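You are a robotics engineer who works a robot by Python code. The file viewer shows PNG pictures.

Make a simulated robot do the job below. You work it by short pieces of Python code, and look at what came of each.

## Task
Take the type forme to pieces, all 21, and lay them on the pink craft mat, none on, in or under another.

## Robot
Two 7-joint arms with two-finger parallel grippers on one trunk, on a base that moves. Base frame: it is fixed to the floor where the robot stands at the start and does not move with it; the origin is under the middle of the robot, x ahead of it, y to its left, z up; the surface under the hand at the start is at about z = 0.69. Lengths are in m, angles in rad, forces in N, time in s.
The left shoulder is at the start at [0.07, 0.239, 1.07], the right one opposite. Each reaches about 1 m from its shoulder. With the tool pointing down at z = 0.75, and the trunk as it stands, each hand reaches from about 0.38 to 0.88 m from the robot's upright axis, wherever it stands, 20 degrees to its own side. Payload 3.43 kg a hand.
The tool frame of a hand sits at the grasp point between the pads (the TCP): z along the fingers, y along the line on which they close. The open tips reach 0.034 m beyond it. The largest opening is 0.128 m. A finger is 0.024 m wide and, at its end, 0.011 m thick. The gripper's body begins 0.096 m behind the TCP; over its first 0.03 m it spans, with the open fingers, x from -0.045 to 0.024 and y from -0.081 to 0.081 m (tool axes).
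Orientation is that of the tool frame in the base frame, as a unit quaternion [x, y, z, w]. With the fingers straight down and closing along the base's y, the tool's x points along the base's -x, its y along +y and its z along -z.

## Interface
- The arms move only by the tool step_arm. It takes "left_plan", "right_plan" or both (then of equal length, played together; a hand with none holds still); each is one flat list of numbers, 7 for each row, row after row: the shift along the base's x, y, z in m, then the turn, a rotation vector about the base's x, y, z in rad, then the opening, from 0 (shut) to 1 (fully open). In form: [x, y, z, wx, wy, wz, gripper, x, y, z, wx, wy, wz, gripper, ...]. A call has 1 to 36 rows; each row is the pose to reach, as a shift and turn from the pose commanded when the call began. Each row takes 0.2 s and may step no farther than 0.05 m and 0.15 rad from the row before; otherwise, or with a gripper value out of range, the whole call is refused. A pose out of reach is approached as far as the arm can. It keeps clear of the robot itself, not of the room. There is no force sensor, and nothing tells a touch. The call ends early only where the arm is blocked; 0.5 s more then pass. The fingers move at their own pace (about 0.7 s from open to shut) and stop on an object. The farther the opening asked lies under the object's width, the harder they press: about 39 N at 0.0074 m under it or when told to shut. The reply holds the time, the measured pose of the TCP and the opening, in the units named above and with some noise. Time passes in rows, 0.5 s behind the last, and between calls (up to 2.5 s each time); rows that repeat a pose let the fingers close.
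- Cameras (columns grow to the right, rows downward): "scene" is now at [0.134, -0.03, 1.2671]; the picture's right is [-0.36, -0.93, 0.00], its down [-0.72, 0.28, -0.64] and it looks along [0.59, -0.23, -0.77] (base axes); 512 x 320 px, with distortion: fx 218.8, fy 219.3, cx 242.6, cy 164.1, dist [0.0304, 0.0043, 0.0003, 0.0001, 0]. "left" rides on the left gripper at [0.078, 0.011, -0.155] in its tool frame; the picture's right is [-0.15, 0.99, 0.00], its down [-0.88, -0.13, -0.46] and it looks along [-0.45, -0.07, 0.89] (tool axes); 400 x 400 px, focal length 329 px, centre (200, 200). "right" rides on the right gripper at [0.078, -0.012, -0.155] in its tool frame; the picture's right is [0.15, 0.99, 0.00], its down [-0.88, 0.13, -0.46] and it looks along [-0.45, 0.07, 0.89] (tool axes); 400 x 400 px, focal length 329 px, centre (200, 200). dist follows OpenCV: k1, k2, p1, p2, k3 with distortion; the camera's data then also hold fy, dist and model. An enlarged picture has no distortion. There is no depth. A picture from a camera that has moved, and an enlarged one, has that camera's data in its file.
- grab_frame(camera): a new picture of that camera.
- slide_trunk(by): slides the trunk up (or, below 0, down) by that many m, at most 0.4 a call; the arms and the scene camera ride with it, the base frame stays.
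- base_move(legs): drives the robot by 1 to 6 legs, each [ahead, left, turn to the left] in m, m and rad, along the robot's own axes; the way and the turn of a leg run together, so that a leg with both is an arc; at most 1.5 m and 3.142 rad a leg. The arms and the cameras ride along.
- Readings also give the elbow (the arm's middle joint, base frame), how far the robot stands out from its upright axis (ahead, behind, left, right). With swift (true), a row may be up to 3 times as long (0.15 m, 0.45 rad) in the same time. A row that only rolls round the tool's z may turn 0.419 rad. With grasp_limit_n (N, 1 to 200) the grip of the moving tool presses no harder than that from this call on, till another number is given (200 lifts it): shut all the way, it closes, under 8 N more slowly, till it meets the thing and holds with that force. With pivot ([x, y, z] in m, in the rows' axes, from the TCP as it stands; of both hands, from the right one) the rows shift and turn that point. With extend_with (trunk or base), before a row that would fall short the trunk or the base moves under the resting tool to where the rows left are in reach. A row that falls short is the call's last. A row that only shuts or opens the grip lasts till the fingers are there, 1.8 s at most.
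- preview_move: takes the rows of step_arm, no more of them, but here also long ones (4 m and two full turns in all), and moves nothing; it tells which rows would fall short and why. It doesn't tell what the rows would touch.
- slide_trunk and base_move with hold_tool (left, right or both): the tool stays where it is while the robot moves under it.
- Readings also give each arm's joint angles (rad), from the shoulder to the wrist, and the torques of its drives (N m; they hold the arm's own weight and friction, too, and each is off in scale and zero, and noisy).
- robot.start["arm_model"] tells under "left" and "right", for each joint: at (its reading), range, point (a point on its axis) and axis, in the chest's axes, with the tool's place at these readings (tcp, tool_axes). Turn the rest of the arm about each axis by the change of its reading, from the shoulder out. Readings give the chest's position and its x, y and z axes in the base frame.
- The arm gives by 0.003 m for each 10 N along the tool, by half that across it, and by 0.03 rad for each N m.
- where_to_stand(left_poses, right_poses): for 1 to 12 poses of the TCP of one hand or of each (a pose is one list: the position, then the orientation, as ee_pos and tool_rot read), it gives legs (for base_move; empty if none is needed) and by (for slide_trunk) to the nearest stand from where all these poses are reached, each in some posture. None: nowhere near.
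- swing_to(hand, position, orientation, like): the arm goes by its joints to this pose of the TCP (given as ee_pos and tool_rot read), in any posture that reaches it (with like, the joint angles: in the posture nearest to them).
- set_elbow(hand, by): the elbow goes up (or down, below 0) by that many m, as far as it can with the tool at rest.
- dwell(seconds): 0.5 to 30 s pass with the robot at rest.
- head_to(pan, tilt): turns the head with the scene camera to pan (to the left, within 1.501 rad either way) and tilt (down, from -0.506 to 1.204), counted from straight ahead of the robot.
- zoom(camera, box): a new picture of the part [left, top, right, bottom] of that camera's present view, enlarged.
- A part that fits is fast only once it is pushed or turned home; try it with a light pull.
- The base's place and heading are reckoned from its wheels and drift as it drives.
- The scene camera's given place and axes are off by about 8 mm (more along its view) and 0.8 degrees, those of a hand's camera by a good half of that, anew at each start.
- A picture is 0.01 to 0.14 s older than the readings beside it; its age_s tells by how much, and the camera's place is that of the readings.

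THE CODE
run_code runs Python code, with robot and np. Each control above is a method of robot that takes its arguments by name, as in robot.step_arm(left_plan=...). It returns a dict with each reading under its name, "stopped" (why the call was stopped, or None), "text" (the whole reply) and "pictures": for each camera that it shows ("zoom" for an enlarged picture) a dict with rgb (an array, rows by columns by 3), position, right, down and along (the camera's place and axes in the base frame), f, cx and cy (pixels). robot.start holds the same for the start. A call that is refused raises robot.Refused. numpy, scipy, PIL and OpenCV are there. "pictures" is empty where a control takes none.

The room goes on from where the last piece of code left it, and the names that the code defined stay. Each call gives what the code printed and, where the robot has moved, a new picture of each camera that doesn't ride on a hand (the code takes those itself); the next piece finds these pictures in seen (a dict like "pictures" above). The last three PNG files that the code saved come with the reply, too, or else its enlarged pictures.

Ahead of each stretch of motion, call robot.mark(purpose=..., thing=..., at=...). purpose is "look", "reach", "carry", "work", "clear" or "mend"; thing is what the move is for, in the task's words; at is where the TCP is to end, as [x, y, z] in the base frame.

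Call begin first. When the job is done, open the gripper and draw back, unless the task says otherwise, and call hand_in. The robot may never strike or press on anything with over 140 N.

Request:
begin()

```text
The code runs in /workdir/runs/start0.
t: 0.0
left_ee_pos: [0.6604, 0.294, 1.0315]
left_tool_rot: [0.0, 1.0, 0.0, -0.001]
left_width: 0.1282
left_joint angles: [1.696, 0.681, -1.215, 1.442, 1.614, -2.012, 0.787]
left_joint torques: [19.6, -2.03, 8.61, -0.19, 0.15, 0.28, 0.68]
left_elbow: [0.421, 0.4856, 1.1253]
right_ee_pos: [0.6647, -0.2832, 1.0315]
right_tool_rot: [0.001, 1.0, 0.0, -0.001]
right_width: 0.1277
right_joint angles: [1.695, 0.656, -1.211, 1.426, 1.607, -2.012, 0.796]
right_joint torques: [27.39, -0.55, 8.97, 0.37, -0.33, -0.3, -0.27]
right_elbow: [0.4234, -0.4785, 1.1235]
trunk travel left (down, up): [-0.55, 0.39]
robot x, y, heading: [0.0021, 0.0008, 0.0]
stands out: [0.723, 0.299, 0.57, 0.561]
chest position: [0.0052, -0.001, 1.0693]
chest axes: [[1.0, 0.0, -0.0047], [0.0, 1.0, 0.0], [0.0047, 0.0, 1.0]]
head pan, tilt: [-0.368, 0.876]
at 0 s; pictures: scene
```

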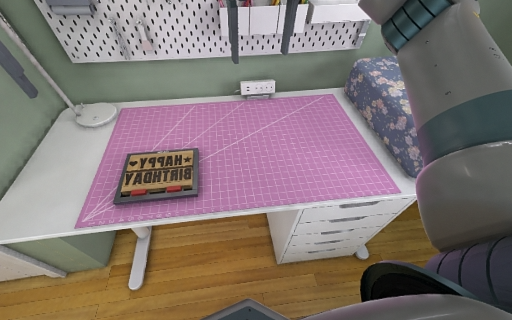

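```python
from PIL import Image
import json
print(robot.start.keys())
print({k:v for k,v in robot.start['pictures']['scene'].items() if k!='rgb'})
z=robot.zoom(camera='scene',box=[100,130,215,215])
print(z['text'])
Image.fromarray(z['pictures']['zoom']['rgb']).save('z.png')
for c in ['left','right']:
    r=robot.grab_frame(camera=c)
    print(r['text'])
    Image.fromarray(r['pictures'][c]['rgb']).resize((800,800)).save(c+'.png')
print(robot.start['arm_model'])
```

```text
dict_keys(['stopped', 'text', 't', 'left_ee_pos', 'left_tool_rot', 'left_width', 'left_joint angles', 'left_joint torques', 'left_elbow', 'right_ee_pos', 'right_tool_rot', 'right_width', 'right_joint angles', 'right_joint torques', 'right_elbow', 'trunk travel left (down, up)', 'robot x, y, heading', 'stands out', 'chest position', 'chest axes', 'head pan, tilt', 'pictures', 'arm_model'])
{'position': array([ 0.134 , -0.03  ,  1.2671]), 'right': array([-0.3601, -0.9329,  0.0017]), 'down': array([-0.7196,  0.2766, -0.6369]), 'along': array([ 0.5937, -0.2306, -0.7709]), 'f': 218.8, 'cx': 242.6, 'cy': 164.1, 'fy': 219.3, 'dist': array([0.0304, 0.0043, 0.0003, 0.0001, 0.    ]), 'model': 'radial', 'age_s': 0.03}
3.78 times; it has an f, cx and cy of its own
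taken
taken
{'left': {'at': [1.69663, 0.68085, -1.21405, 1.44182, 1.61478, -2.01254, 0.78802], 'range': [[-1.15192, 2.96706], [-0.40143, 2.56563], [-2.56563, 2.56563], [0.03491, 2.51327], [-2.86234, 2.86234], [-2.00713, 2.00713], [-3.00197, 3.00197]], 'point': [[0.0649, 0.1633, 0.0007], [0.0649, 0.2394, 0.0007], [0.164, 0.3203, 0.0137], [0.4126, 0.4853, 0.0579], [0.5036, 0.4397, 0.106], [0.6487, 0.2929, 0.205], [0.6491, 0.2929, 0.15]], 'axis': [[0.0, -1.0, 0.0], [-0.1302, 0.0, 0.9915], [-0.7704, -0.6294, -0.1012], [0.34, -0.2714, -0.9004], [-0.6339, 0.6411, -0.4326], [-0.7089, -0.7052, -0.0062], [-0.0084, -0.0004, 1.0]], 'slides': [False, False, False, False, False, False, False], 'tcp': [0.6507, 0.293, -0.031], 'tool_axes': [[-1.0, 0.0, -0.0084], [0.0, 1.0, 0.0004], [0.0084, 0.0004, -1.0]]}, 'right': {'at': [1.69506, 0.65694, -1.21126, 1.42611, 1.60815, -2.01254, 0.79517], 'range': [[-1.15192, 2.96706], [-0.40143, 2.56563], [-2.56563, 2.56563], [0.03491, 2.51327], [-2.86234, 2.86234], [-2.00713, 2.00713], [-3.00197, 3.00197]], 'point': [[0.0649, -0.1633, 0.0007], [0.0649, -0.2395, 0.0007], [0.1659, -0.318, 0.0138], [0.4184, -0.4769, 0.0581], [0.5091, -0.4306, 0.106], [0.6532, -0.2829, 0.205], [0.6536, -0.2829, 0.15]], 'axis': [[0.0, -1.0, 0.0], [0.1286, 0.0, -0.9917], [0.7853, -0.6107, 0.1018], [-0.3335, -0.2786, 0.9007], [0.6295, 0.6454, 0.4327], [0.7138, -0.7003, 0.0062], [0.0085, -0.0002, -1.0]], 'slides': [False, False, False, False, False, False, False], 'tcp': [0.6552, -0.2829, -0.031], 'tool_axes': [[-1.0, 0.0002, -0.0085], [0.0002, 1.0, -0.0002], [0.0085, -0.0002, -1.0]]}}
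at 0 s; pictures: z.png, left.png, right.png
```

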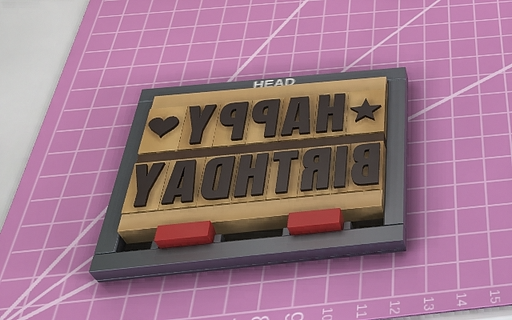

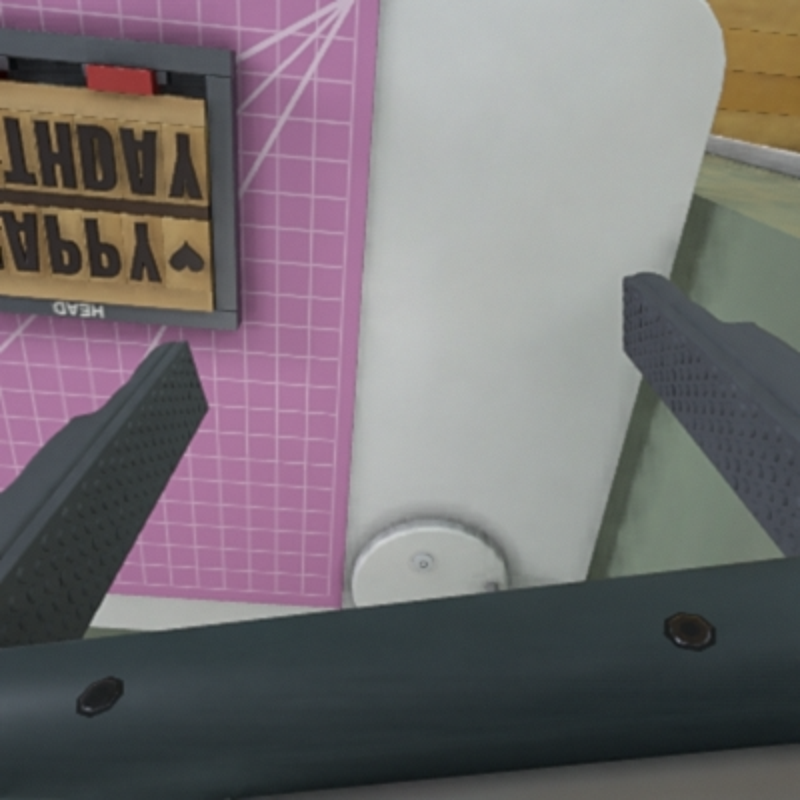

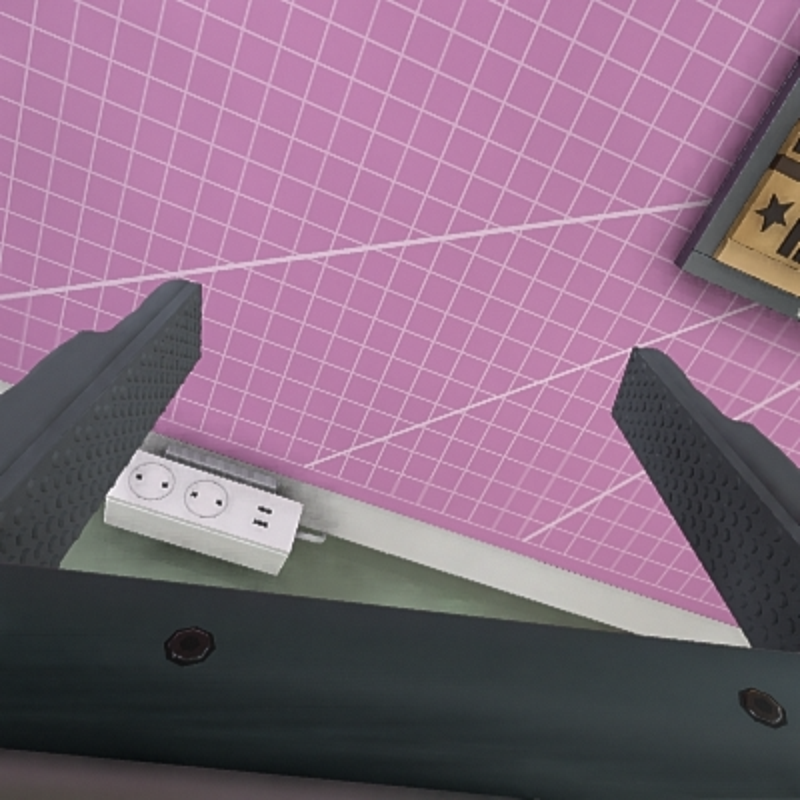

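```python
def Z(cam,box,name,s=2):
    z=robot.zoom(camera=cam,box=box)
    p=z['pictures']['zoom']
    im=Image.fromarray(p['rgb']); im=im.resize((im.width*s,im.height*s),Image.LANCZOS); im.save(name)
    print(z['text'],p['rgb'].shape,{k:v for k,v in p.items() if k!='rgb'})
    return p
za=Z('scene',[108,145,204,207],'a.png')
zb=Z('left',[0,10,130,140],'b.png')
zc=Z('left',[0,70,130,200],'c.png')
```

```text
5.18 times; it has an f, cx and cy of its own (320, 512, 3) {'position': array([ 0.134 , -0.03  ,  1.2671]), 'right': array([-0.3601, -0.9329,  0.0017]), 'down': array([-0.7196,  0.2766, -0.6369]), 'along': array([ 0.5937, -0.2306, -0.7709]), 'f': 1134.2, 'cx': 700.5, 'cy': 98.5, 'age_s': 0.03}
3.08 times; it has an f, cx and cy of its own (400, 400, 3) {'position': array([0.5837, 0.3058, 1.1871]), 'right': array([1.487e-01, 9.889e-01, 1.000e-04]), 'down': array([ 0.8815, -0.1326,  0.4532]), 'along': array([ 0.4481, -0.0674, -0.8914]), 'f': 1012.5, 'cx': 615.4, 'cy': 584.6, 'age_s': 0.026}
3.08 times; it has an f, cx and cy of its own (400, 400, 3) {'position': array([0.5837, 0.3058, 1.1871]), 'right': array([1.487e-01, 9.889e-01, 1.000e-04]), 'down': array([ 0.8815, -0.1326,  0.4532]), 'along': array([ 0.4481, -0.0674, -0.8914]), 'f': 1012.5, 'cx': 615.4, 'cy': 400.0, 'age_s': 0.026}
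at 0 s; pictures: a.png, b.png, c.png
```

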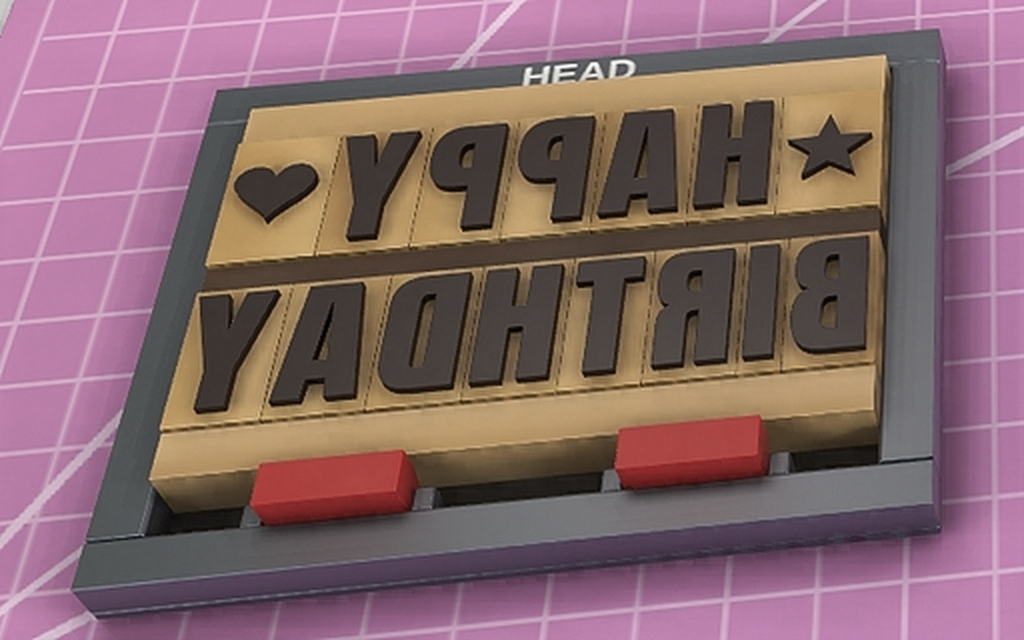

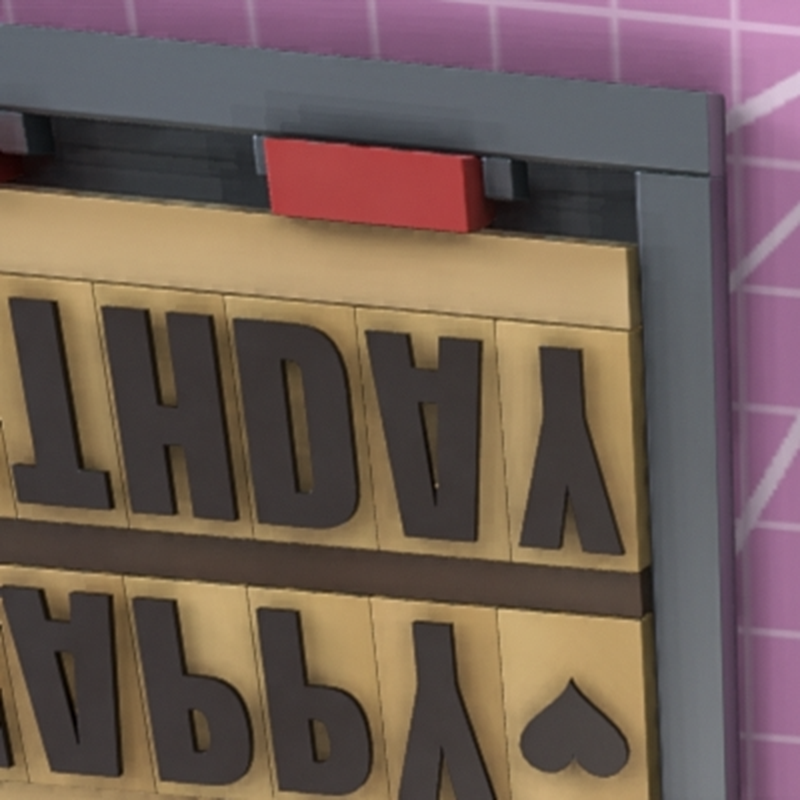

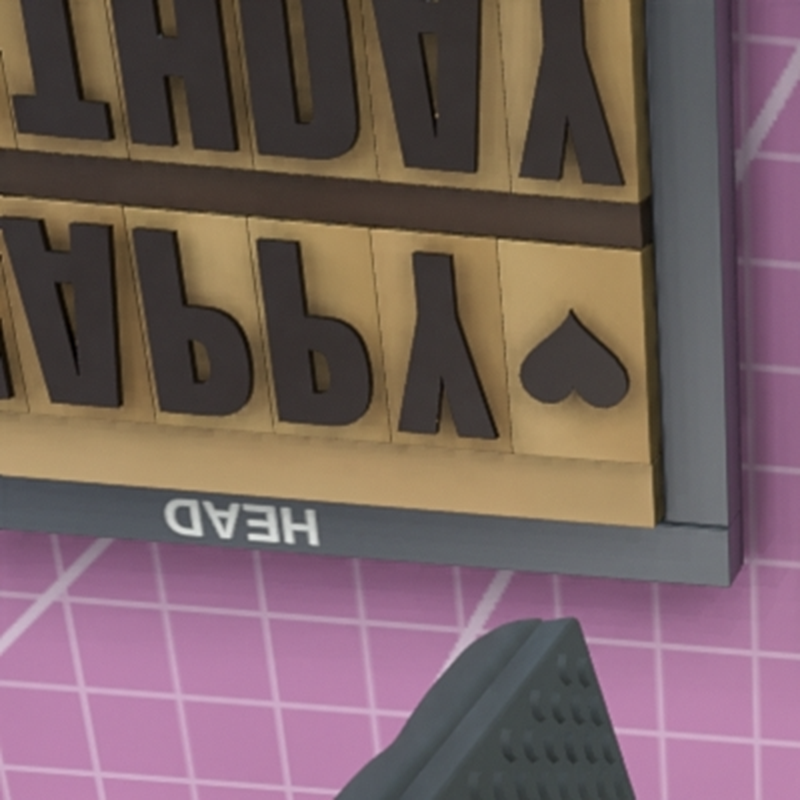

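```python
import cv2
from scipy.spatial.transform import Rotation as R
np.set_printoptions(precision=4,suppress=True,linewidth=160)
def ray(p,u,v,s=1):
    if s!=1:
        u=(u+0.5)/s-0.5; v=(v+0.5)/s-0.5
    if 'dist' in p:
        K=np.array([[p['f'],0,p['cx']],[0,p.get('fy',p['f']),p['cy']],[0,0,1]])
        x,y=cv2.undistortPoints(np.array([[[u,v]]],float),K,np.array(p['dist'])).ravel()
    else:
        x=(u-p['cx'])/p['f']; y=(v-p['cy'])/p['f']
    d=p['along']+x*p['right']+y*p['down']
    return np.array(p['position']),d/np.linalg.norm(d)
def onz(p,u,v,z,s=1):
    o,d=ray(p,u,v,s); return o+d*(z-o[2])/d[2]
def tri(rs):
    A=np.zeros((3,3));b=np.zeros(3)
    for o,d in rs:
        M=np.eye(3)-np.outer(d,d);A+=M;b+=M@o
    X=np.linalg.solve(A,b)
    return X,[round(float(np.linalg.norm(np.cross(X-o,d))),4) for o,d in rs]
def proj(p,X):
    d=np.array(X)-p['position']
    return np.array([p['cx']+p['f']*(d@p['right'])/(d@p['along']),p['cy']+p['f']*(d@p['down'])/(d@p['along'])])
pairs={'chase near-left top':((73,590),zb,(722,95)),
'chase far-left top':((217,90),zc,(729,585)),
'head furn far-left':((250,108),zc,(655,526)),
'foot furn near-left':((150,479),zb,(627,247)),
'foot furn far-left':((162,432),zb,(631,330)),
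'heart tip':((268,222),zb,(571,680)),
'quoin near-left':((250,500),zb,(463,155)),
'quoin near-right':((412,485),zb,(264,138)),
'quoin far-left':((260,464),zb,(468,232)),
'quoin far-right':((405,450),zb,(272,214)),
}
for k,(a,p,b) in pairs.items():
    print(k,tri([ray(za,*a,2),ray(p,*b,2)]))
sc=robot.start['pictures']['scene']
for uv in [(75,228),(402,193),(333,94),(121,108)]:
    print(onz(sc,*uv,0.69))
```

```text
chase near-left top (array([0.561 , 0.2007, 0.7113]), [0.0022, 0.0022])
chase far-left top (array([0.7456, 0.1534, 0.7102]), [0.001, 0.001])
head furn far-left (array([0.7258, 0.1416, 0.7171]), [0.0012, 0.0012])
foot furn near-left (array([0.5854, 0.1759, 0.7194]), [0.0014, 0.0014])
foot furn far-left (array([0.6012, 0.1722, 0.7192]), [0.0014, 0.0014])
heart tip (array([0.6713, 0.1381, 0.72  ]), [0.0009, 0.0009])
quoin near-left (array([0.564 , 0.1486, 0.724 ]), [0.0017, 0.0017])
quoin near-right (array([0.5552, 0.1073, 0.7203]), [0.0024, 0.0024])
quoin far-left (array([0.5774, 0.1452, 0.7224]), [0.0009, 0.0009])
quoin far-right (array([0.5679, 0.1062, 0.7222]), [0.0006, 0.0006])
[0.5325 0.3016 0.69  ]
[ 0.2985 -0.6143  0.69  ]
[ 0.8188 -0.7414  0.69  ]
[1.0541 0.1704 0.69  ]
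at 0 s; pictures: none, as the robot has not moved
```

```python
z1=Z('left',[60,20,126,86],'a.png')
z2=Z('left',[60,80,126,146],'b.png')
z3=Z('scene',[108,160,172,208],'c.png')
```

```text
6.06 times; it has an f, cx and cy of its own (400, 400, 3) {'position': array([0.5837, 0.3058, 1.1871]), 'right': array([0.1487, 0.9889, 0.0001]), 'down': array([ 0.8815, -0.1326,  0.4532]), 'along': array([ 0.4481, -0.0674, -0.8914]), 'f': 1994.3, 'cx': 848.5, 'cy': 1090.9, 'age_s': 0.026}
6.06 times; it has an f, cx and cy of its own (400, 400, 3) {'position': array([0.5837, 0.3058, 1.1871]), 'right': array([0.1487, 0.9889, 0.0001]), 'down': array([ 0.8815, -0.1326,  0.4532]), 'along': array([ 0.4481, -0.0674, -0.8914]), 'f': 1994.3, 'cx': 848.5, 'cy': 727.3, 'age_s': 0.026}
6.72 times; it has an f, cx and cy of its own (320, 512, 3) {'position': array([ 0.134 , -0.03  ,  1.2671]), 'right': array([-0.3601, -0.9329,  0.0017]), 'down': array([-0.7196,  0.2766, -0.6369]), 'along': array([ 0.5937, -0.2306, -0.7709]), 'f': 1469.3, 'cx': 938.5, 'cy': 27.1, 'age_s': 0.03}
at 0 s; pictures: a.png, b.png, c.png
```

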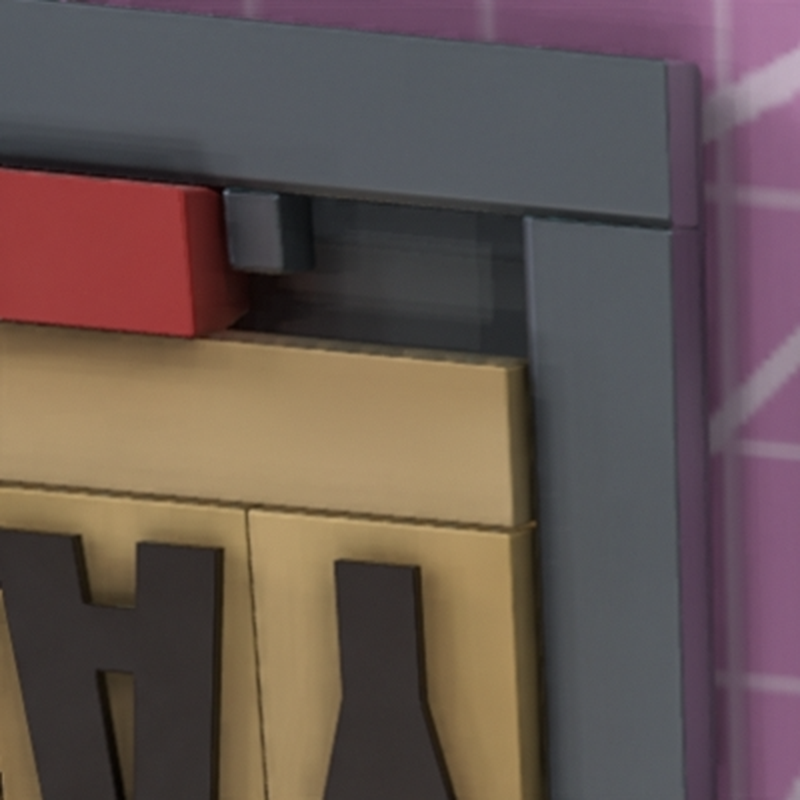

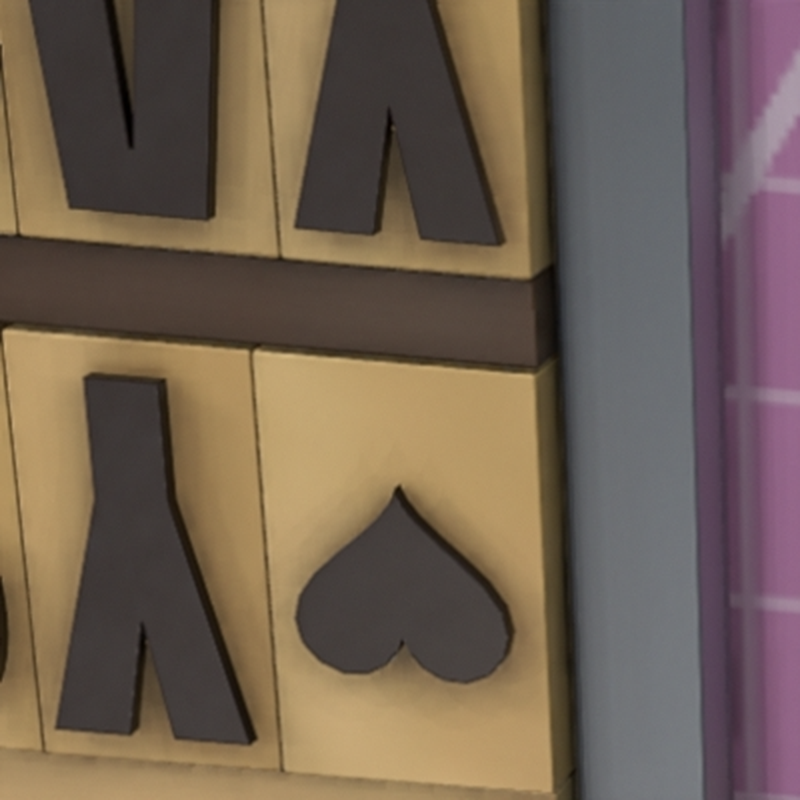

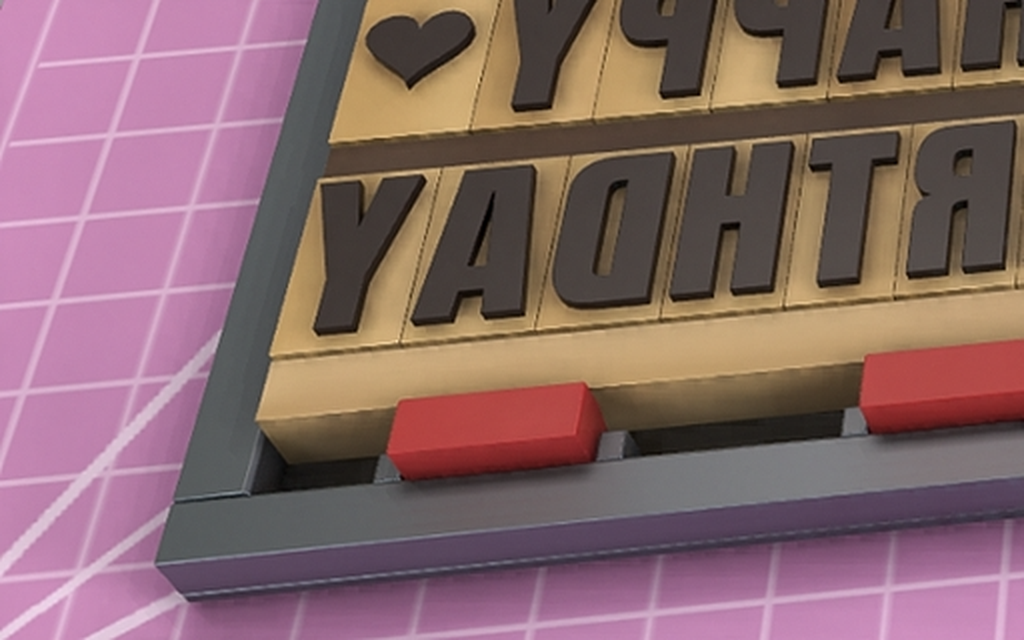

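```python
z4=Z('right',[334,70,400,136],'a.png')
z5=Z('right',[300,20,400,165],'b.png')
z6=Z('scene',[150,145,214,200],'c.png')
```

```text
6.06 times; it has an f, cx and cy of its own (400, 400, 3) {'position': array([ 0.5875, -0.2945,  1.1859]), 'right': array([-0.145 ,  0.9894,  0.0011]), 'down': array([0.8816, 0.1287, 0.4541]), 'along': array([ 0.4493,  0.0668, -0.8909]), 'f': 1994.3, 'cx': -812.1, 'cy': 787.9, 'age_s': 0.052}
2.76 times; it has an f, cx and cy of its own (400, 400, 3) {'position': array([ 0.5875, -0.2945,  1.1859]), 'right': array([-0.145 ,  0.9894,  0.0011]), 'down': array([0.8816, 0.1287, 0.4541]), 'along': array([ 0.4493,  0.0668, -0.8909]), 'f': 907.7, 'cx': -151.7, 'cy': 496.6, 'age_s': 0.052}
5.84 times; it has an f, cx and cy of its own (320, 512, 3) {'position': array([ 0.134 , -0.03  ,  1.2671]), 'right': array([-0.3601, -0.9329,  0.0017]), 'down': array([-0.7196,  0.2766, -0.6369]), 'along': array([ 0.5937, -0.2306, -0.7709]), 'f': 1278.3, 'cx': 608.3, 'cy': 110.9, 'age_s': 0.03}
at 0 s; pictures: a.png, b.png, c.png
```

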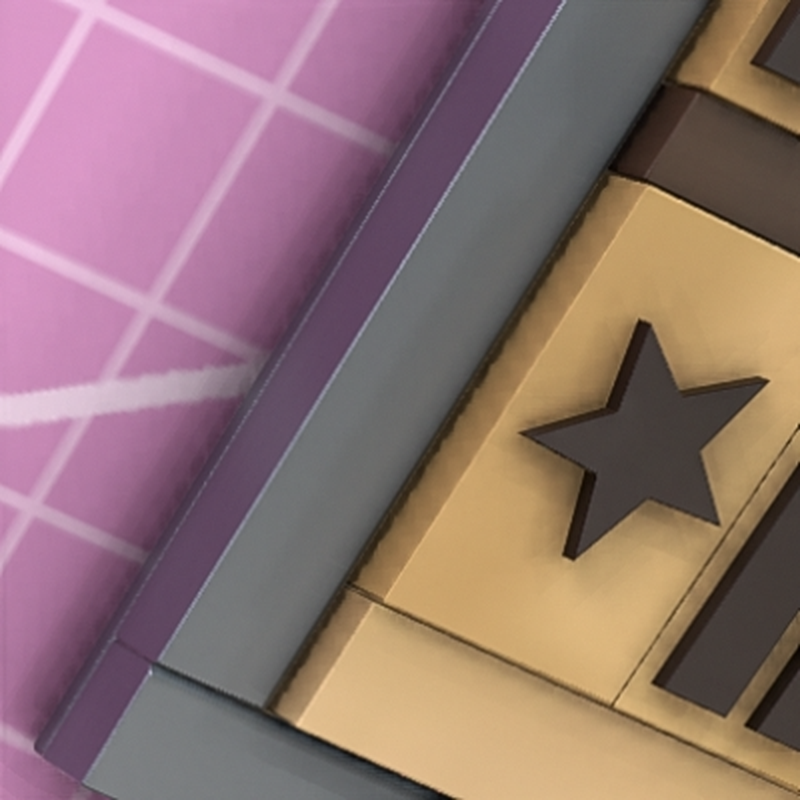

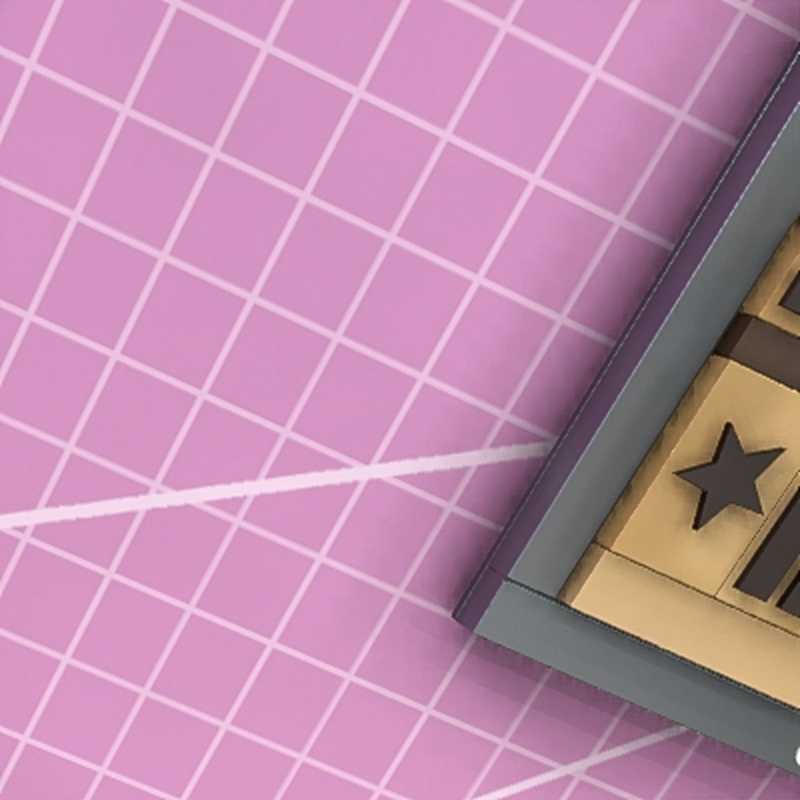

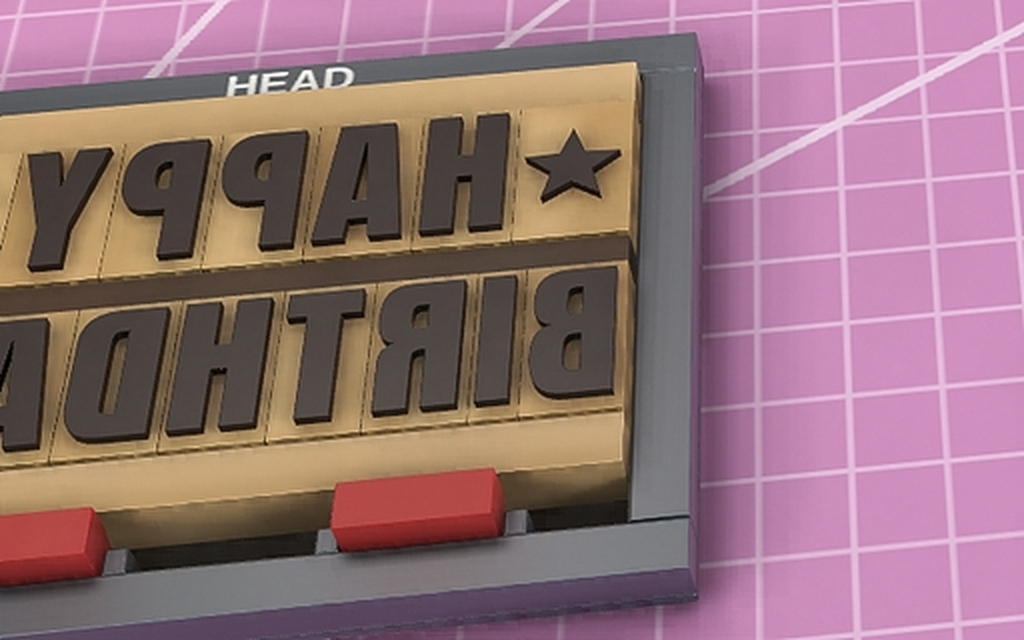

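```python
f1=Z('right',[55,128,121,194],'a.png')
f2=Z('right',[290,160,356,226],'b.png')
st=robot.start
def toolR(q): return R.from_quat(q).as_matrix()
Rt=toolR(st['right_tool_rot']); T=np.array(st['right_ee_pos'])
for sy,p in [(-1,f1),(1,f2)]:
    for x in (0.012,-0.012):
        for y in (0.064,0.075):
            print(sy,x,y,proj(p,T+Rt@np.array([x,sy*y,0.034]))*2)
```

```text
6.06 times; it has an f, cx and cy of its own (400, 400, 3) {'position': array([ 0.5875, -0.2945,  1.1859]), 'right': array([-0.145 ,  0.9894,  0.0011]), 'down': array([0.8816, 0.1287, 0.4541]), 'along': array([ 0.4493,  0.0668, -0.8909]), 'f': 1994.3, 'cx': 878.8, 'cy': 436.4, 'age_s': 0.052}
6.06 times; it has an f, cx and cy of its own (400, 400, 3) {'position': array([ 0.5875, -0.2945,  1.1859]), 'right': array([-0.145 ,  0.9894,  0.0011]), 'down': array([0.8816, 0.1287, 0.4541]), 'along': array([ 0.4493,  0.0668, -0.8909]), 'f': 1994.3, 'cx': -545.5, 'cy': 242.4, 'age_s': 0.052}
-1 0.012 0.064 [484.8234 151.1177]
-1 0.012 0.075 [254.781  118.6359]
-1 -0.012 0.064 [483.3796 601.8058]
-1 -0.012 0.075 [265.5609 572.6993]
1 0.012 0.064 [188.4864 123.4947]
1 0.012 0.075 [397.65   153.0284]
1 -0.012 0.064 [ 57.4186 537.5361]
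1 -0.012 0.075 [256.4481 564.1318]
at 0 s; pictures: a.png, b.png
```

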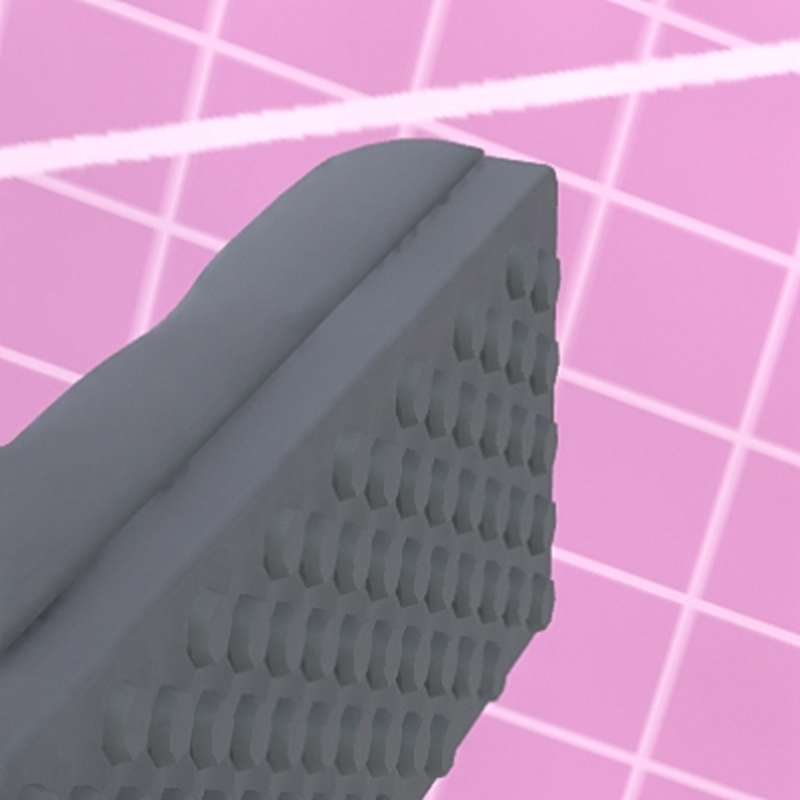

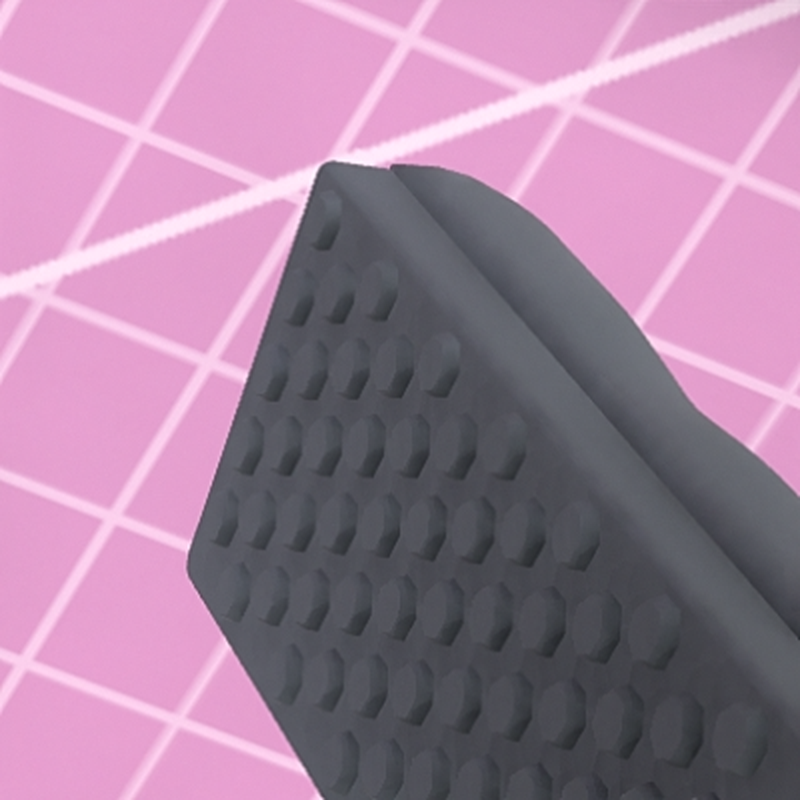

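```python
from scipy.optimize import least_squares
f3=Z('left',[55,160,121,226],'a.png')
f4=Z('left',[295,125,361,191],'b.png')
```

```text
6.06 times; it has an f, cx and cy of its own (400, 400, 3) {'position': array([0.5837, 0.3058, 1.1871]), 'right': array([0.1487, 0.9889, 0.0001]), 'down': array([ 0.8815, -0.1326,  0.4532]), 'along': array([ 0.4481, -0.0674, -0.8914]), 'f': 1994.3, 'cx': 878.8, 'cy': 242.4, 'age_s': 0.026}
6.06 times; it has an f, cx and cy of its own (400, 400, 3) {'position': array([0.5837, 0.3058, 1.1871]), 'right': array([0.1487, 0.9889, 0.0001]), 'down': array([ 0.8815, -0.1326,  0.4532]), 'along': array([ 0.4481, -0.0674, -0.8914]), 'f': 1994.3, 'cx': -575.8, 'cy': 454.5, 'age_s': 0.026}
at 0 s; pictures: a.png, b.png
```

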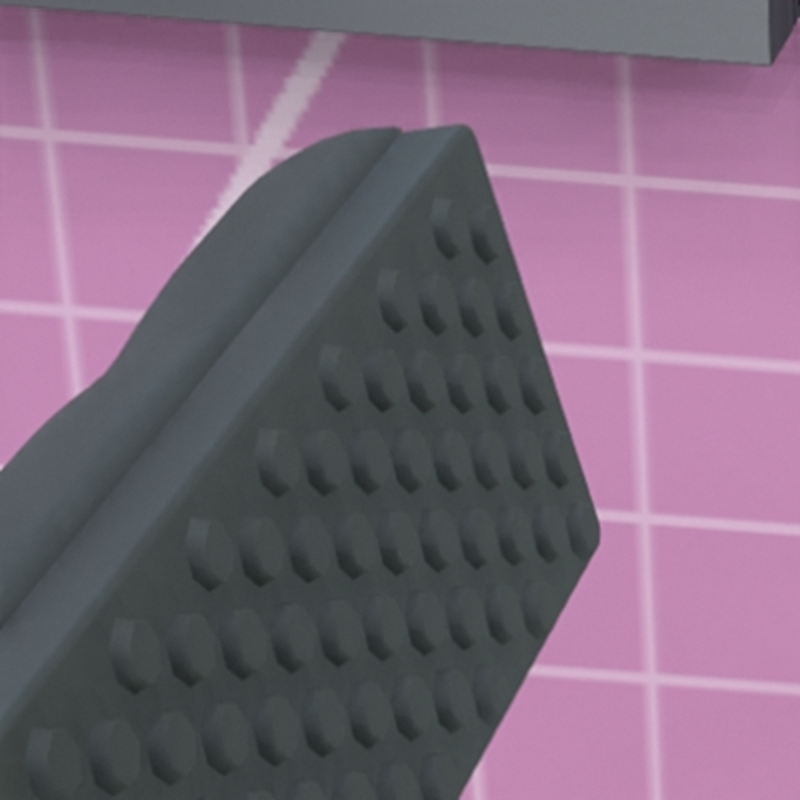

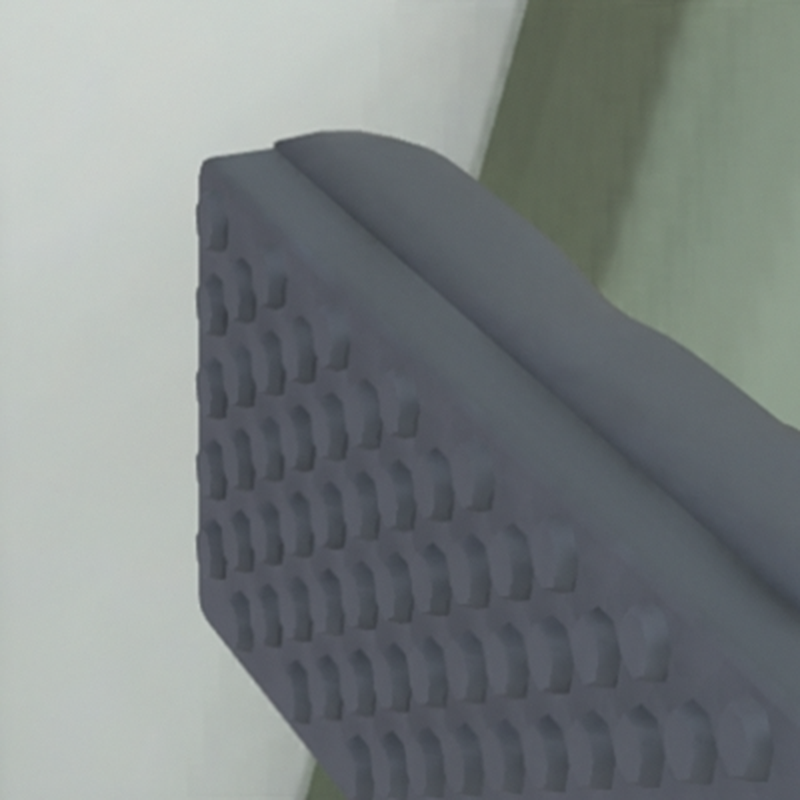

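```python
P0=dict(x0=0.532,y0=0.088,yaw=-0.251,zR=0.710,zM=0.694,zS=0.718,zF=0.721,zQ=0.723,La=0.19,Wo=0.115,Wi=0.098,ar=0.016,
 a0=0.032,a1=0.048,a2=0.098,a3=0.11,a4=0.16,a5=0.176,aq0=0.016,aq1=0.032,bq0=0.03,bq1=0.07,ag=0.024,tw=0.012,ty=0.0645)
for c in 'slr':
    for i in range(6): P0[c+str(i)]=0.0
def FW(P,a,b,z):
    c,s=np.cos(P['yaw']),np.sin(P['yaw'])
    return np.array([P['x0']+a*c-b*s,P['y0']+a*s+b*c,z])
def corr(p,P,c):
    M=np.stack([p['right'],p['down'],p['along']],1)
    U,_,Vt=np.linalg.svd(M);M=U@Vt
    q=dict(p); q['position']=p['position']+M@np.array([P[c+str(i)] for i in range(3)])
    M2=M@R.from_rotvec([P[c+str(i)] for i in range(3,6)]).as_matrix()
    q['right'],q['down'],q['along']=M2.T
    return q
OBS=[]  # (pic,cam,(u,v),fn,weight)
def ob(p,c,uv,expr,sig=3.0):
    code=compile(expr,'e','eval')
    OBS.append((p,c,np.array(uv,float),(lambda P,code=code:FW(P,*eval(code,{},P))),sig,expr))
def tipob(p,c,uv,sx,sy,r,hand,sig=5.0):
    Rt=toolR(r[hand+'_tool_rot']);T=np.array(r[hand+'_ee_pos']);w=r[hand+'_width']
    OBS.append((p,c,np.array(uv,float),(lambda P:T+Rt@np.array([sx*P['tw'],sy*(w/2+P['ty']-0.064),0.034])),sig,'tip'))
for uv,e in [((73,590),'0,Wo,zR'),((98,617),'0,Wo,zM'),((932,507),'0,-Wo,zR'),((942,533),'0,-Wo,zM'),((938,29),'La,-Wo,zR'),((217,90),'La,Wo,zR'),
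 ((250,108),'a5,Wi,zS'),((885,56),'a5,-Wi,zS'),((150,479),'a0,Wi,zS'),((875,410),'a0,-Wi,zS'),((162,432),'a1,Wi,zS'),((876,363),'a1,-Wi,zS'),
 ((197,293),'a2,Wi,zS'),((207,267),'a3,Wi,zS'),((880,208),'a3,-Wi,zS'),((880,230),'a2,-Wi,zS')]: ob(za,'s',uv,e)
for uv,e in [((156,565),'0,Wo,zR'),((186,600),'0,Wo,zM'),((256,420),'a0,Wi,zS'),((270,358),'a1,Wi,zS'),((316,180),'a2,Wi,zS'),((329,145),'a3,Wi,zS'),
 ((387,448),'aq0,bq1,zQ'),((399,400),'aq1,bq1,zQ'),((585,381),'aq1,bq0,zQ'),((578,430),'aq0,bq0,zQ'),((860,402),'aq0,-bq0,zQ'),((864,354),'aq1,-bq0,zQ')]: ob(z3,'s',uv,e)
for uv,e in [((688,567),'0,-Wo,zR'),((698,598),'0,-Wo,zM'),((695,33),'La,-Wo,zR'),((637,62),'a5,-Wi,zS'),((625,460),'a0,-Wi,zS'),((625,410),'a1,-Wi,zS'),
 ((331,526),'aq0,-bq0,zQ'),((334,484),'aq1,-bq0,zQ'),((495,468),'aq1,-bq1,zQ'),((494,510),'aq0,-bq1,zQ')]: ob(z6,'s',uv,e)
for uv,e in [((667,60),'0,Wo,zR'),((700,68),'0,Wo,zM'),((508,365),'a0,Wi,zS'),((515,527),'a1,Wi,zS'),((184,186),'aq0,bq1,zQ'),((192,336),'aq1,bq1,zQ'),((669,224),'ar,Wo,zR')]: ob(z1,'l',uv,e)
for uv,e in [((530,277),'a2,Wi,zS'),((538,372),'a3,Wi,zS'),((553,793),'a4,Wi,zS')]: ob(z2,'l',uv,e)
for uv,e in [((729,585),'La,Wo,zR'),((655,526),'a5,Wi,zS')]: ob(zc,'l',uv,e)
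for uv,e in [((264,138),'aq0,bq0,zQ'),((272,214),'aq1,bq0,zQ')]: ob(zb,'l',uv,e)
for uv,e in [((82,784),'La,-Wo,zR'),((34,748),'La,-Wo,zM'),((298,727),'a5,-Wi,zS'),((382,604),'a4,-Wi,zS'),((645,182),'a3,-Wi,zS'),((704,91),'a2,-Wi,zS')]: ob(z4,'r',uv,e)
tipob(f1,'r',(556,165),1,-1,st,'right');tipob(f1,'r',(553,630),-1,-1,st,'right');tipob(f2,'r',(323,158),1,1,st,'right');tipob(f2,'r',(186,570),-1,1,st,'right')
tipob(f3,'l',(470,122),1,-1,st,'left');tipob(f3,'l',(603,540),-1,-1,st,'left');tipob(f4,'l',(201,158),1,1,st,'left');tipob(f4,'l',(199,610),-1,1,st,'left')
def fit(P0,show=True):
    keys=list(P0)
    def res(x,det=False):
        P=dict(zip(keys,x));r=[]
        for p,c,uv,fn,sig,e in OBS:
            d=((proj(corr(p,P,c),fn(P))+0.5)*2-0.5-uv)
            if det: print(c,e,uv,d.round(1))
            r+=list(d/sig)
        for c,sp,sr in [('s',0.006,0.010),('l',0.003,0.006),('r',0.003,0.006)]:
            r+=[P[c+str(i)]/sp for i in range(3)]+[P[c+str(i)]/sr for i in range(3,6)]
        r+=[(P['tw']-0.012)/0.0005,(P['ty']-0.0645)/0.0005]
        r+=[(P[k]-P0[k])/0.05 for k in keys]
        return np.array(r)
    s=least_squares(res,[P0[k] for k in keys],x_scale=0.001,loss='soft_l1')
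    if show: res(s.x,True)
    sd=np.sqrt(np.diag(np.linalg.inv(s.jac.T@s.jac)))
    print({k:(round(v,4),round(e,4)) for k,v,e in zip(keys,s.x.tolist(),sd.tolist())})
    return dict(zip(keys,s.x))
P=fit(P0)
```

```text
s 0,Wo,zR [ 73. 590.] [0.2 0.1]
s 0,Wo,zM [ 98. 617.] [-0.4  1. ]
s 0,-Wo,zR [932. 507.] [ 1.1 -3.2]
s 0,-Wo,zM [942. 533.] [-0.7 -0.5]
s La,-Wo,zR [938.  29.] [0.3 0.7]
s La,Wo,zR [217.  90.] [-0.3 -0.2]
s a5,Wi,zS [250. 108.] [-0.6 -0.4]
s a5,-Wi,zS [885.  56.] [ 0.4 -1.8]
s a0,Wi,zS [150. 479.] [-1.8  0.1]
s a0,-Wi,zS [875. 410.] [-0.6 -1.1]
s a1,Wi,zS [162. 432.] [-1.   0.2]
s a1,-Wi,zS [876. 363.] [-0.2  1.3]
s a2,Wi,zS [197. 293.] [1.6 1. ]
s a3,Wi,zS [207. 267.] [-1. -0.]
s a3,-Wi,zS [880. 208.] [ 0.7 -1.4]
s a2,-Wi,zS [880. 230.] [-0.1  2.5]
s 0,Wo,zR [156. 565.] [ 0.8 -1.7]
s 0,Wo,zM [186. 600.] [ 2.4 -0.5]
s a0,Wi,zS [256. 420.] [-2.1 -0.5]
s a1,Wi,zS [270. 358.] [0.5 0.8]
s a2,Wi,zS [316. 180.] [ 3.2 -0.3]
s a3,Wi,zS [329. 145.] [-0.2 -0.3]
s aq0,bq1,zQ [387. 448.] [-0.6  2.7]
s aq1,bq1,zQ [399. 400.] [-0.2 -1.8]
s aq1,bq0,zQ [585. 381.] [ 1.4 -0.9]
s aq0,bq0,zQ [578. 430.] [-1.4  2.1]
s aq0,-bq0,zQ [860. 402.] [-1.   2.5]
s aq1,-bq0,zQ [864. 354.] [ 1.  -0.7]
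s 0,-Wo,zR [688. 567.] [1.2 0.6]
s 0,-Wo,zM [698. 598.] [0.4 1.9]
s La,-Wo,zR [695.  33.] [-0.   0.2]
s a5,-Wi,zS [637.  62.] [-1.5 -1.2]
s a0,-Wi,zS [625. 460.] [-2.   0.6]
s a1,-Wi,zS [625. 410.] [-0.4  0.3]
s aq0,-bq0,zQ [331. 526.] [0.  0.6]
s aq1,-bq0,zQ [334. 484.] [ 2.2 -2. ]
s aq1,-bq1,zQ [495. 468.] [ 0.4 -1.3]
s aq0,-bq1,zQ [494. 510.] [-1.7  0.8]
l 0,Wo,zR [667.  60.] [0.4 1.7]
l 0,Wo,zM [700.  68.] [ 0.3 -3.8]
l a0,Wi,zS [508. 365.] [-1.4  0.1]
l a1,Wi,zS [515. 527.] [-1.7  0.9]
l aq0,bq1,zQ [184. 186.] [-1.3  4.6]
l aq1,bq1,zQ [192. 336.] [ 1.3 -1.6]
l ar,Wo,zR [669. 224.] [ 2.2 -0. ]
l a2,Wi,zS [530. 277.] [3. 1.]
l a3,Wi,zS [538. 372.] [-1.2 -1. ]
l a4,Wi,zS [553. 793.] [ 1.2 -0.5]
l La,Wo,zR [729. 585.] [-0.3 -0.1]
l a5,Wi,zS [655. 526.] [-1.6  0.8]
l aq0,bq0,zQ [264. 138.] [-0.9  0.6]
l aq1,bq0,zQ [272. 214.] [-0.6 -1.8]
r La,-Wo,zR [ 82. 784.] [ 1.  -0.1]
r La,-Wo,zM [ 34. 748.] [1.  1.8]
r a5,-Wi,zS [298. 727.] [ 1.1 -0.6]
r a4,-Wi,zS [382. 604.] [-4.3 -1.1]
r a3,-Wi,zS [645. 182.] [-0.   0.6]
r a2,-Wi,zS [704.  91.] [-0.2 -0.9]
r tip [556. 165.] [2.  4.3]
r tip [553. 630.] [-2.  -7.1]
r tip [323. 158.] [ 0.7 -1. ]
r tip [186. 570.] [-1.4  2.6]
l tip [470. 122.] [-0.9 -1.1]
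l tip [603. 540.] [ 1.3 -1.8]
l tip [201. 158.] [-1.  -1.1]
l tip [199. 610.] [0.4 3.5]
{'x0': (0.5325, 0.0014), 'y0': (0.0841, 0.001), 'yaw': (-0.2431, 0.0033), 'zR': (0.7107, 0.0028), 'zM': (0.6952, 0.0029), 'zS': (0.7177, 0.0027), 'zF': (0.721, 0.05), 'zQ': (0.7207, 0.0027), 'La': (0.1897, 0.0008), 'Wo': (0.1182, 0.0005), 'Wi': (0.102, 0.0005), 'ar': (0.0153, 0.0004), 'a0': (0.0302, 0.0004), 'a1': (0.0463, 0.0004), 'a2': (0.0968, 0.0005), 'a3': (0.1073, 0.0005), 'a4': (0.1577, 0.0007), 'a5': (0.1735, 0.0007), 'aq0': (0.0164, 0.0004), 'aq1': (0.03, 0.0004), 'bq0': (0.0301, 0.0003), 'bq1': (0.0701, 0.0004), 'ag': (0.024, 0.05), 'tw': (0.0119, 0.0002), 'ty': (0.0651, 0.0007), 's0': (-0.0007, 0.0032), 's1': (0.003, 0.0036), 's2': (-0.0011, 0.003), 's3': (0.0052, 0.0046), 's4': (0.0012, 0.004), 's5': (-0.0048, 0.003), 'l0': (-0.0022, 0.0011), 'l1': (-0.0008, 0.0009), 'l2': (0.0039, 0.0021), 'l3': (-0.003, 0.0043), 'l4': (-0.0001, 0.0049), 'l5': (0.0035, 0.002), 'r0': (-0.0052, 0.0011), 'r1': (-0.0006, 0.0009), 'r2': (0.0025, 0.0021), 'r3': (0.0047, 0.0045), 'r4': (0.0005, 0.005), 'r5': (-0.0023, 0.0024)}
at 0 s; pictures: none, as the robot has not moved
```

```python
from scipy.spatial.transform import Slerp
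R0=R.from_quat([0,1,0,0])
def RY(yaw): return R.from_euler('z',yaw)*R0
CMD={h:dict(p=np.array(st[h+'_ee_pos']),r=R.from_quat(st[h+'_tool_rot']),g=1.0) for h in ('left','right')}
LAST={'r':st}
def G(w): return float(np.clip(w/0.128,0,1))
def seg(p0,r0,g0,p1,r1,g1,step=0.045,n=None,ease=True):
    d=np.linalg.norm(p1-p0);ang=(r1*r0.inv()).magnitude()
    k=1.35 if ease else 1.0
    if n is None: n=max(1,int(np.ceil(k*max(d/step,ang/0.135))))
    out=[]
    for i in range(1,n+1):
        t=i/n
        s=(0.35*t+0.65*(3*t*t-2*t**3)) if ease else t
        out.append((p0+(p1-p0)*s,R.from_rotvec((r1*r0.inv()).as_rotvec()*s)*r0,g0+(g1-g0)*s))
    return out
def rows_of(h,poses):
    c=CMD[h];rows=[]
    for p,r,g in poses: rows+=list(p-c['p'])+list((r*c['r'].inv()).as_rotvec())+[float(np.clip(g,0,1))]
    return [float(x) for x in rows]
def play(quiet=False,**kw):
    hs={h:kw.pop(h) for h in ('left','right') if h in kw}
    n=max(len(v) for v in hs.values())
    for h in hs: hs[h]=hs[h]+[hs[h][-1]]*(n-len(hs[h]))
    r=robot.step_arm(**{h+'_plan':rows_of(h,v) for h,v in hs.items()},**kw)
    LAST['r']=r
    for h,v in hs.items():
        CMD[h]=dict(p=v[-1][0].copy(),r=v[-1][1],g=v[-1][2])
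        e=np.array(r[h+'_ee_pos'])-CMD[h]['p'];er=(R.from_quat(r[h+'_tool_rot'])*CMD[h]['r'].inv()).as_rotvec()
        print(h,'t',r['t'],'pos',r[h+'_ee_pos'],'err mm',(e*1000).round(1),'rot',er.round(3),'w',r[h+'_width'],'stopped',r['stopped'])
    if r['stopped']: print(r['text'])
    return r
def cur(h): c=CMD[h];return c['p'].copy(),c['r'],c['g']
tgt=FW(P,0.016,-0.050,0.805)
poses=seg(*cur('right'),tgt,RY(P['yaw']),G(0.058))
pv=robot.preview_move(right_plan=rows_of('right',poses+seg(tgt,RY(P['yaw']),G(.058),tgt-[0,0,0.06],RY(P['yaw']),G(.058))))
print(pv['text'])
robot.mark(purpose='reach',thing='right quoin of the type forme',at=FW(P,0.016,-0.050,0.746).tolist())
r=play(right=poses); print(r['text'])
def grab(c,name,s=2):
    g=robot.grab_frame(camera=c);p=g['pictures'][c]
    im=Image.fromarray(p['rgb']);im.resize((im.width*s,im.height*s),Image.LANCZOS).save(name)
    return p,g
g1,gg=grab('right','a.png'); print(gg.keys())
```

```text
every row is in reach
right t 3.9 pos [0.5332, 0.0318, 0.8086] err mm [-2.8  0.1  3.6] rot [-0.    -0.002  0.003] w 0.0581 stopped None
t: 3.9
left_ee_pos: [0.6595, 0.2953, 1.031]
left_tool_rot: [0.0, 1.0, 0.0, -0.001]
left_width: 0.1282
left_joint angles: [1.702, 0.677, -1.213, 1.435, 1.618, -2.018, 0.787]
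left_joint torques: [19.72, -1.94, 8.81, 0.28, 0.16, 0.25, 0.62]
left_elbow: [0.4173, 0.4836, 1.1235]
right_ee_pos: [0.5332, 0.0318, 0.8086]
right_tool_rot: [0.12, 0.993, 0.0, 0.001]
right_width: 0.0581
right_joint angles: [1.55, 0.23, -1.599, 1.796, 1.536, -1.543, 1.808]
right_joint torques: [27.34, 1.03, 10.32, 2.42, -0.25, -0.27, -0.08]
right_elbow: [0.4939, -0.3059, 1.0551]
right joints allow a turn about the tool's z of: [1.222, -4.712]
trunk travel left (down, up): [-0.55, 0.39]
robot x, y, heading: [0.0021, 0.0008, 0.0]
stands out: [0.719, 0.299, 0.569, 0.36]
chest position: [0.0049, -0.0004, 1.0655]
chest axes: [[1.0, 0.0, -0.0047], [0.0, 1.0, -0.001], [0.0047, 0.001, 1.0]]
head pan, tilt: [-0.368, 0.876]
dict_keys(['stopped', 'text', 'taken', 'pictures'])
at 4 s; pictures: scene, a.png
```

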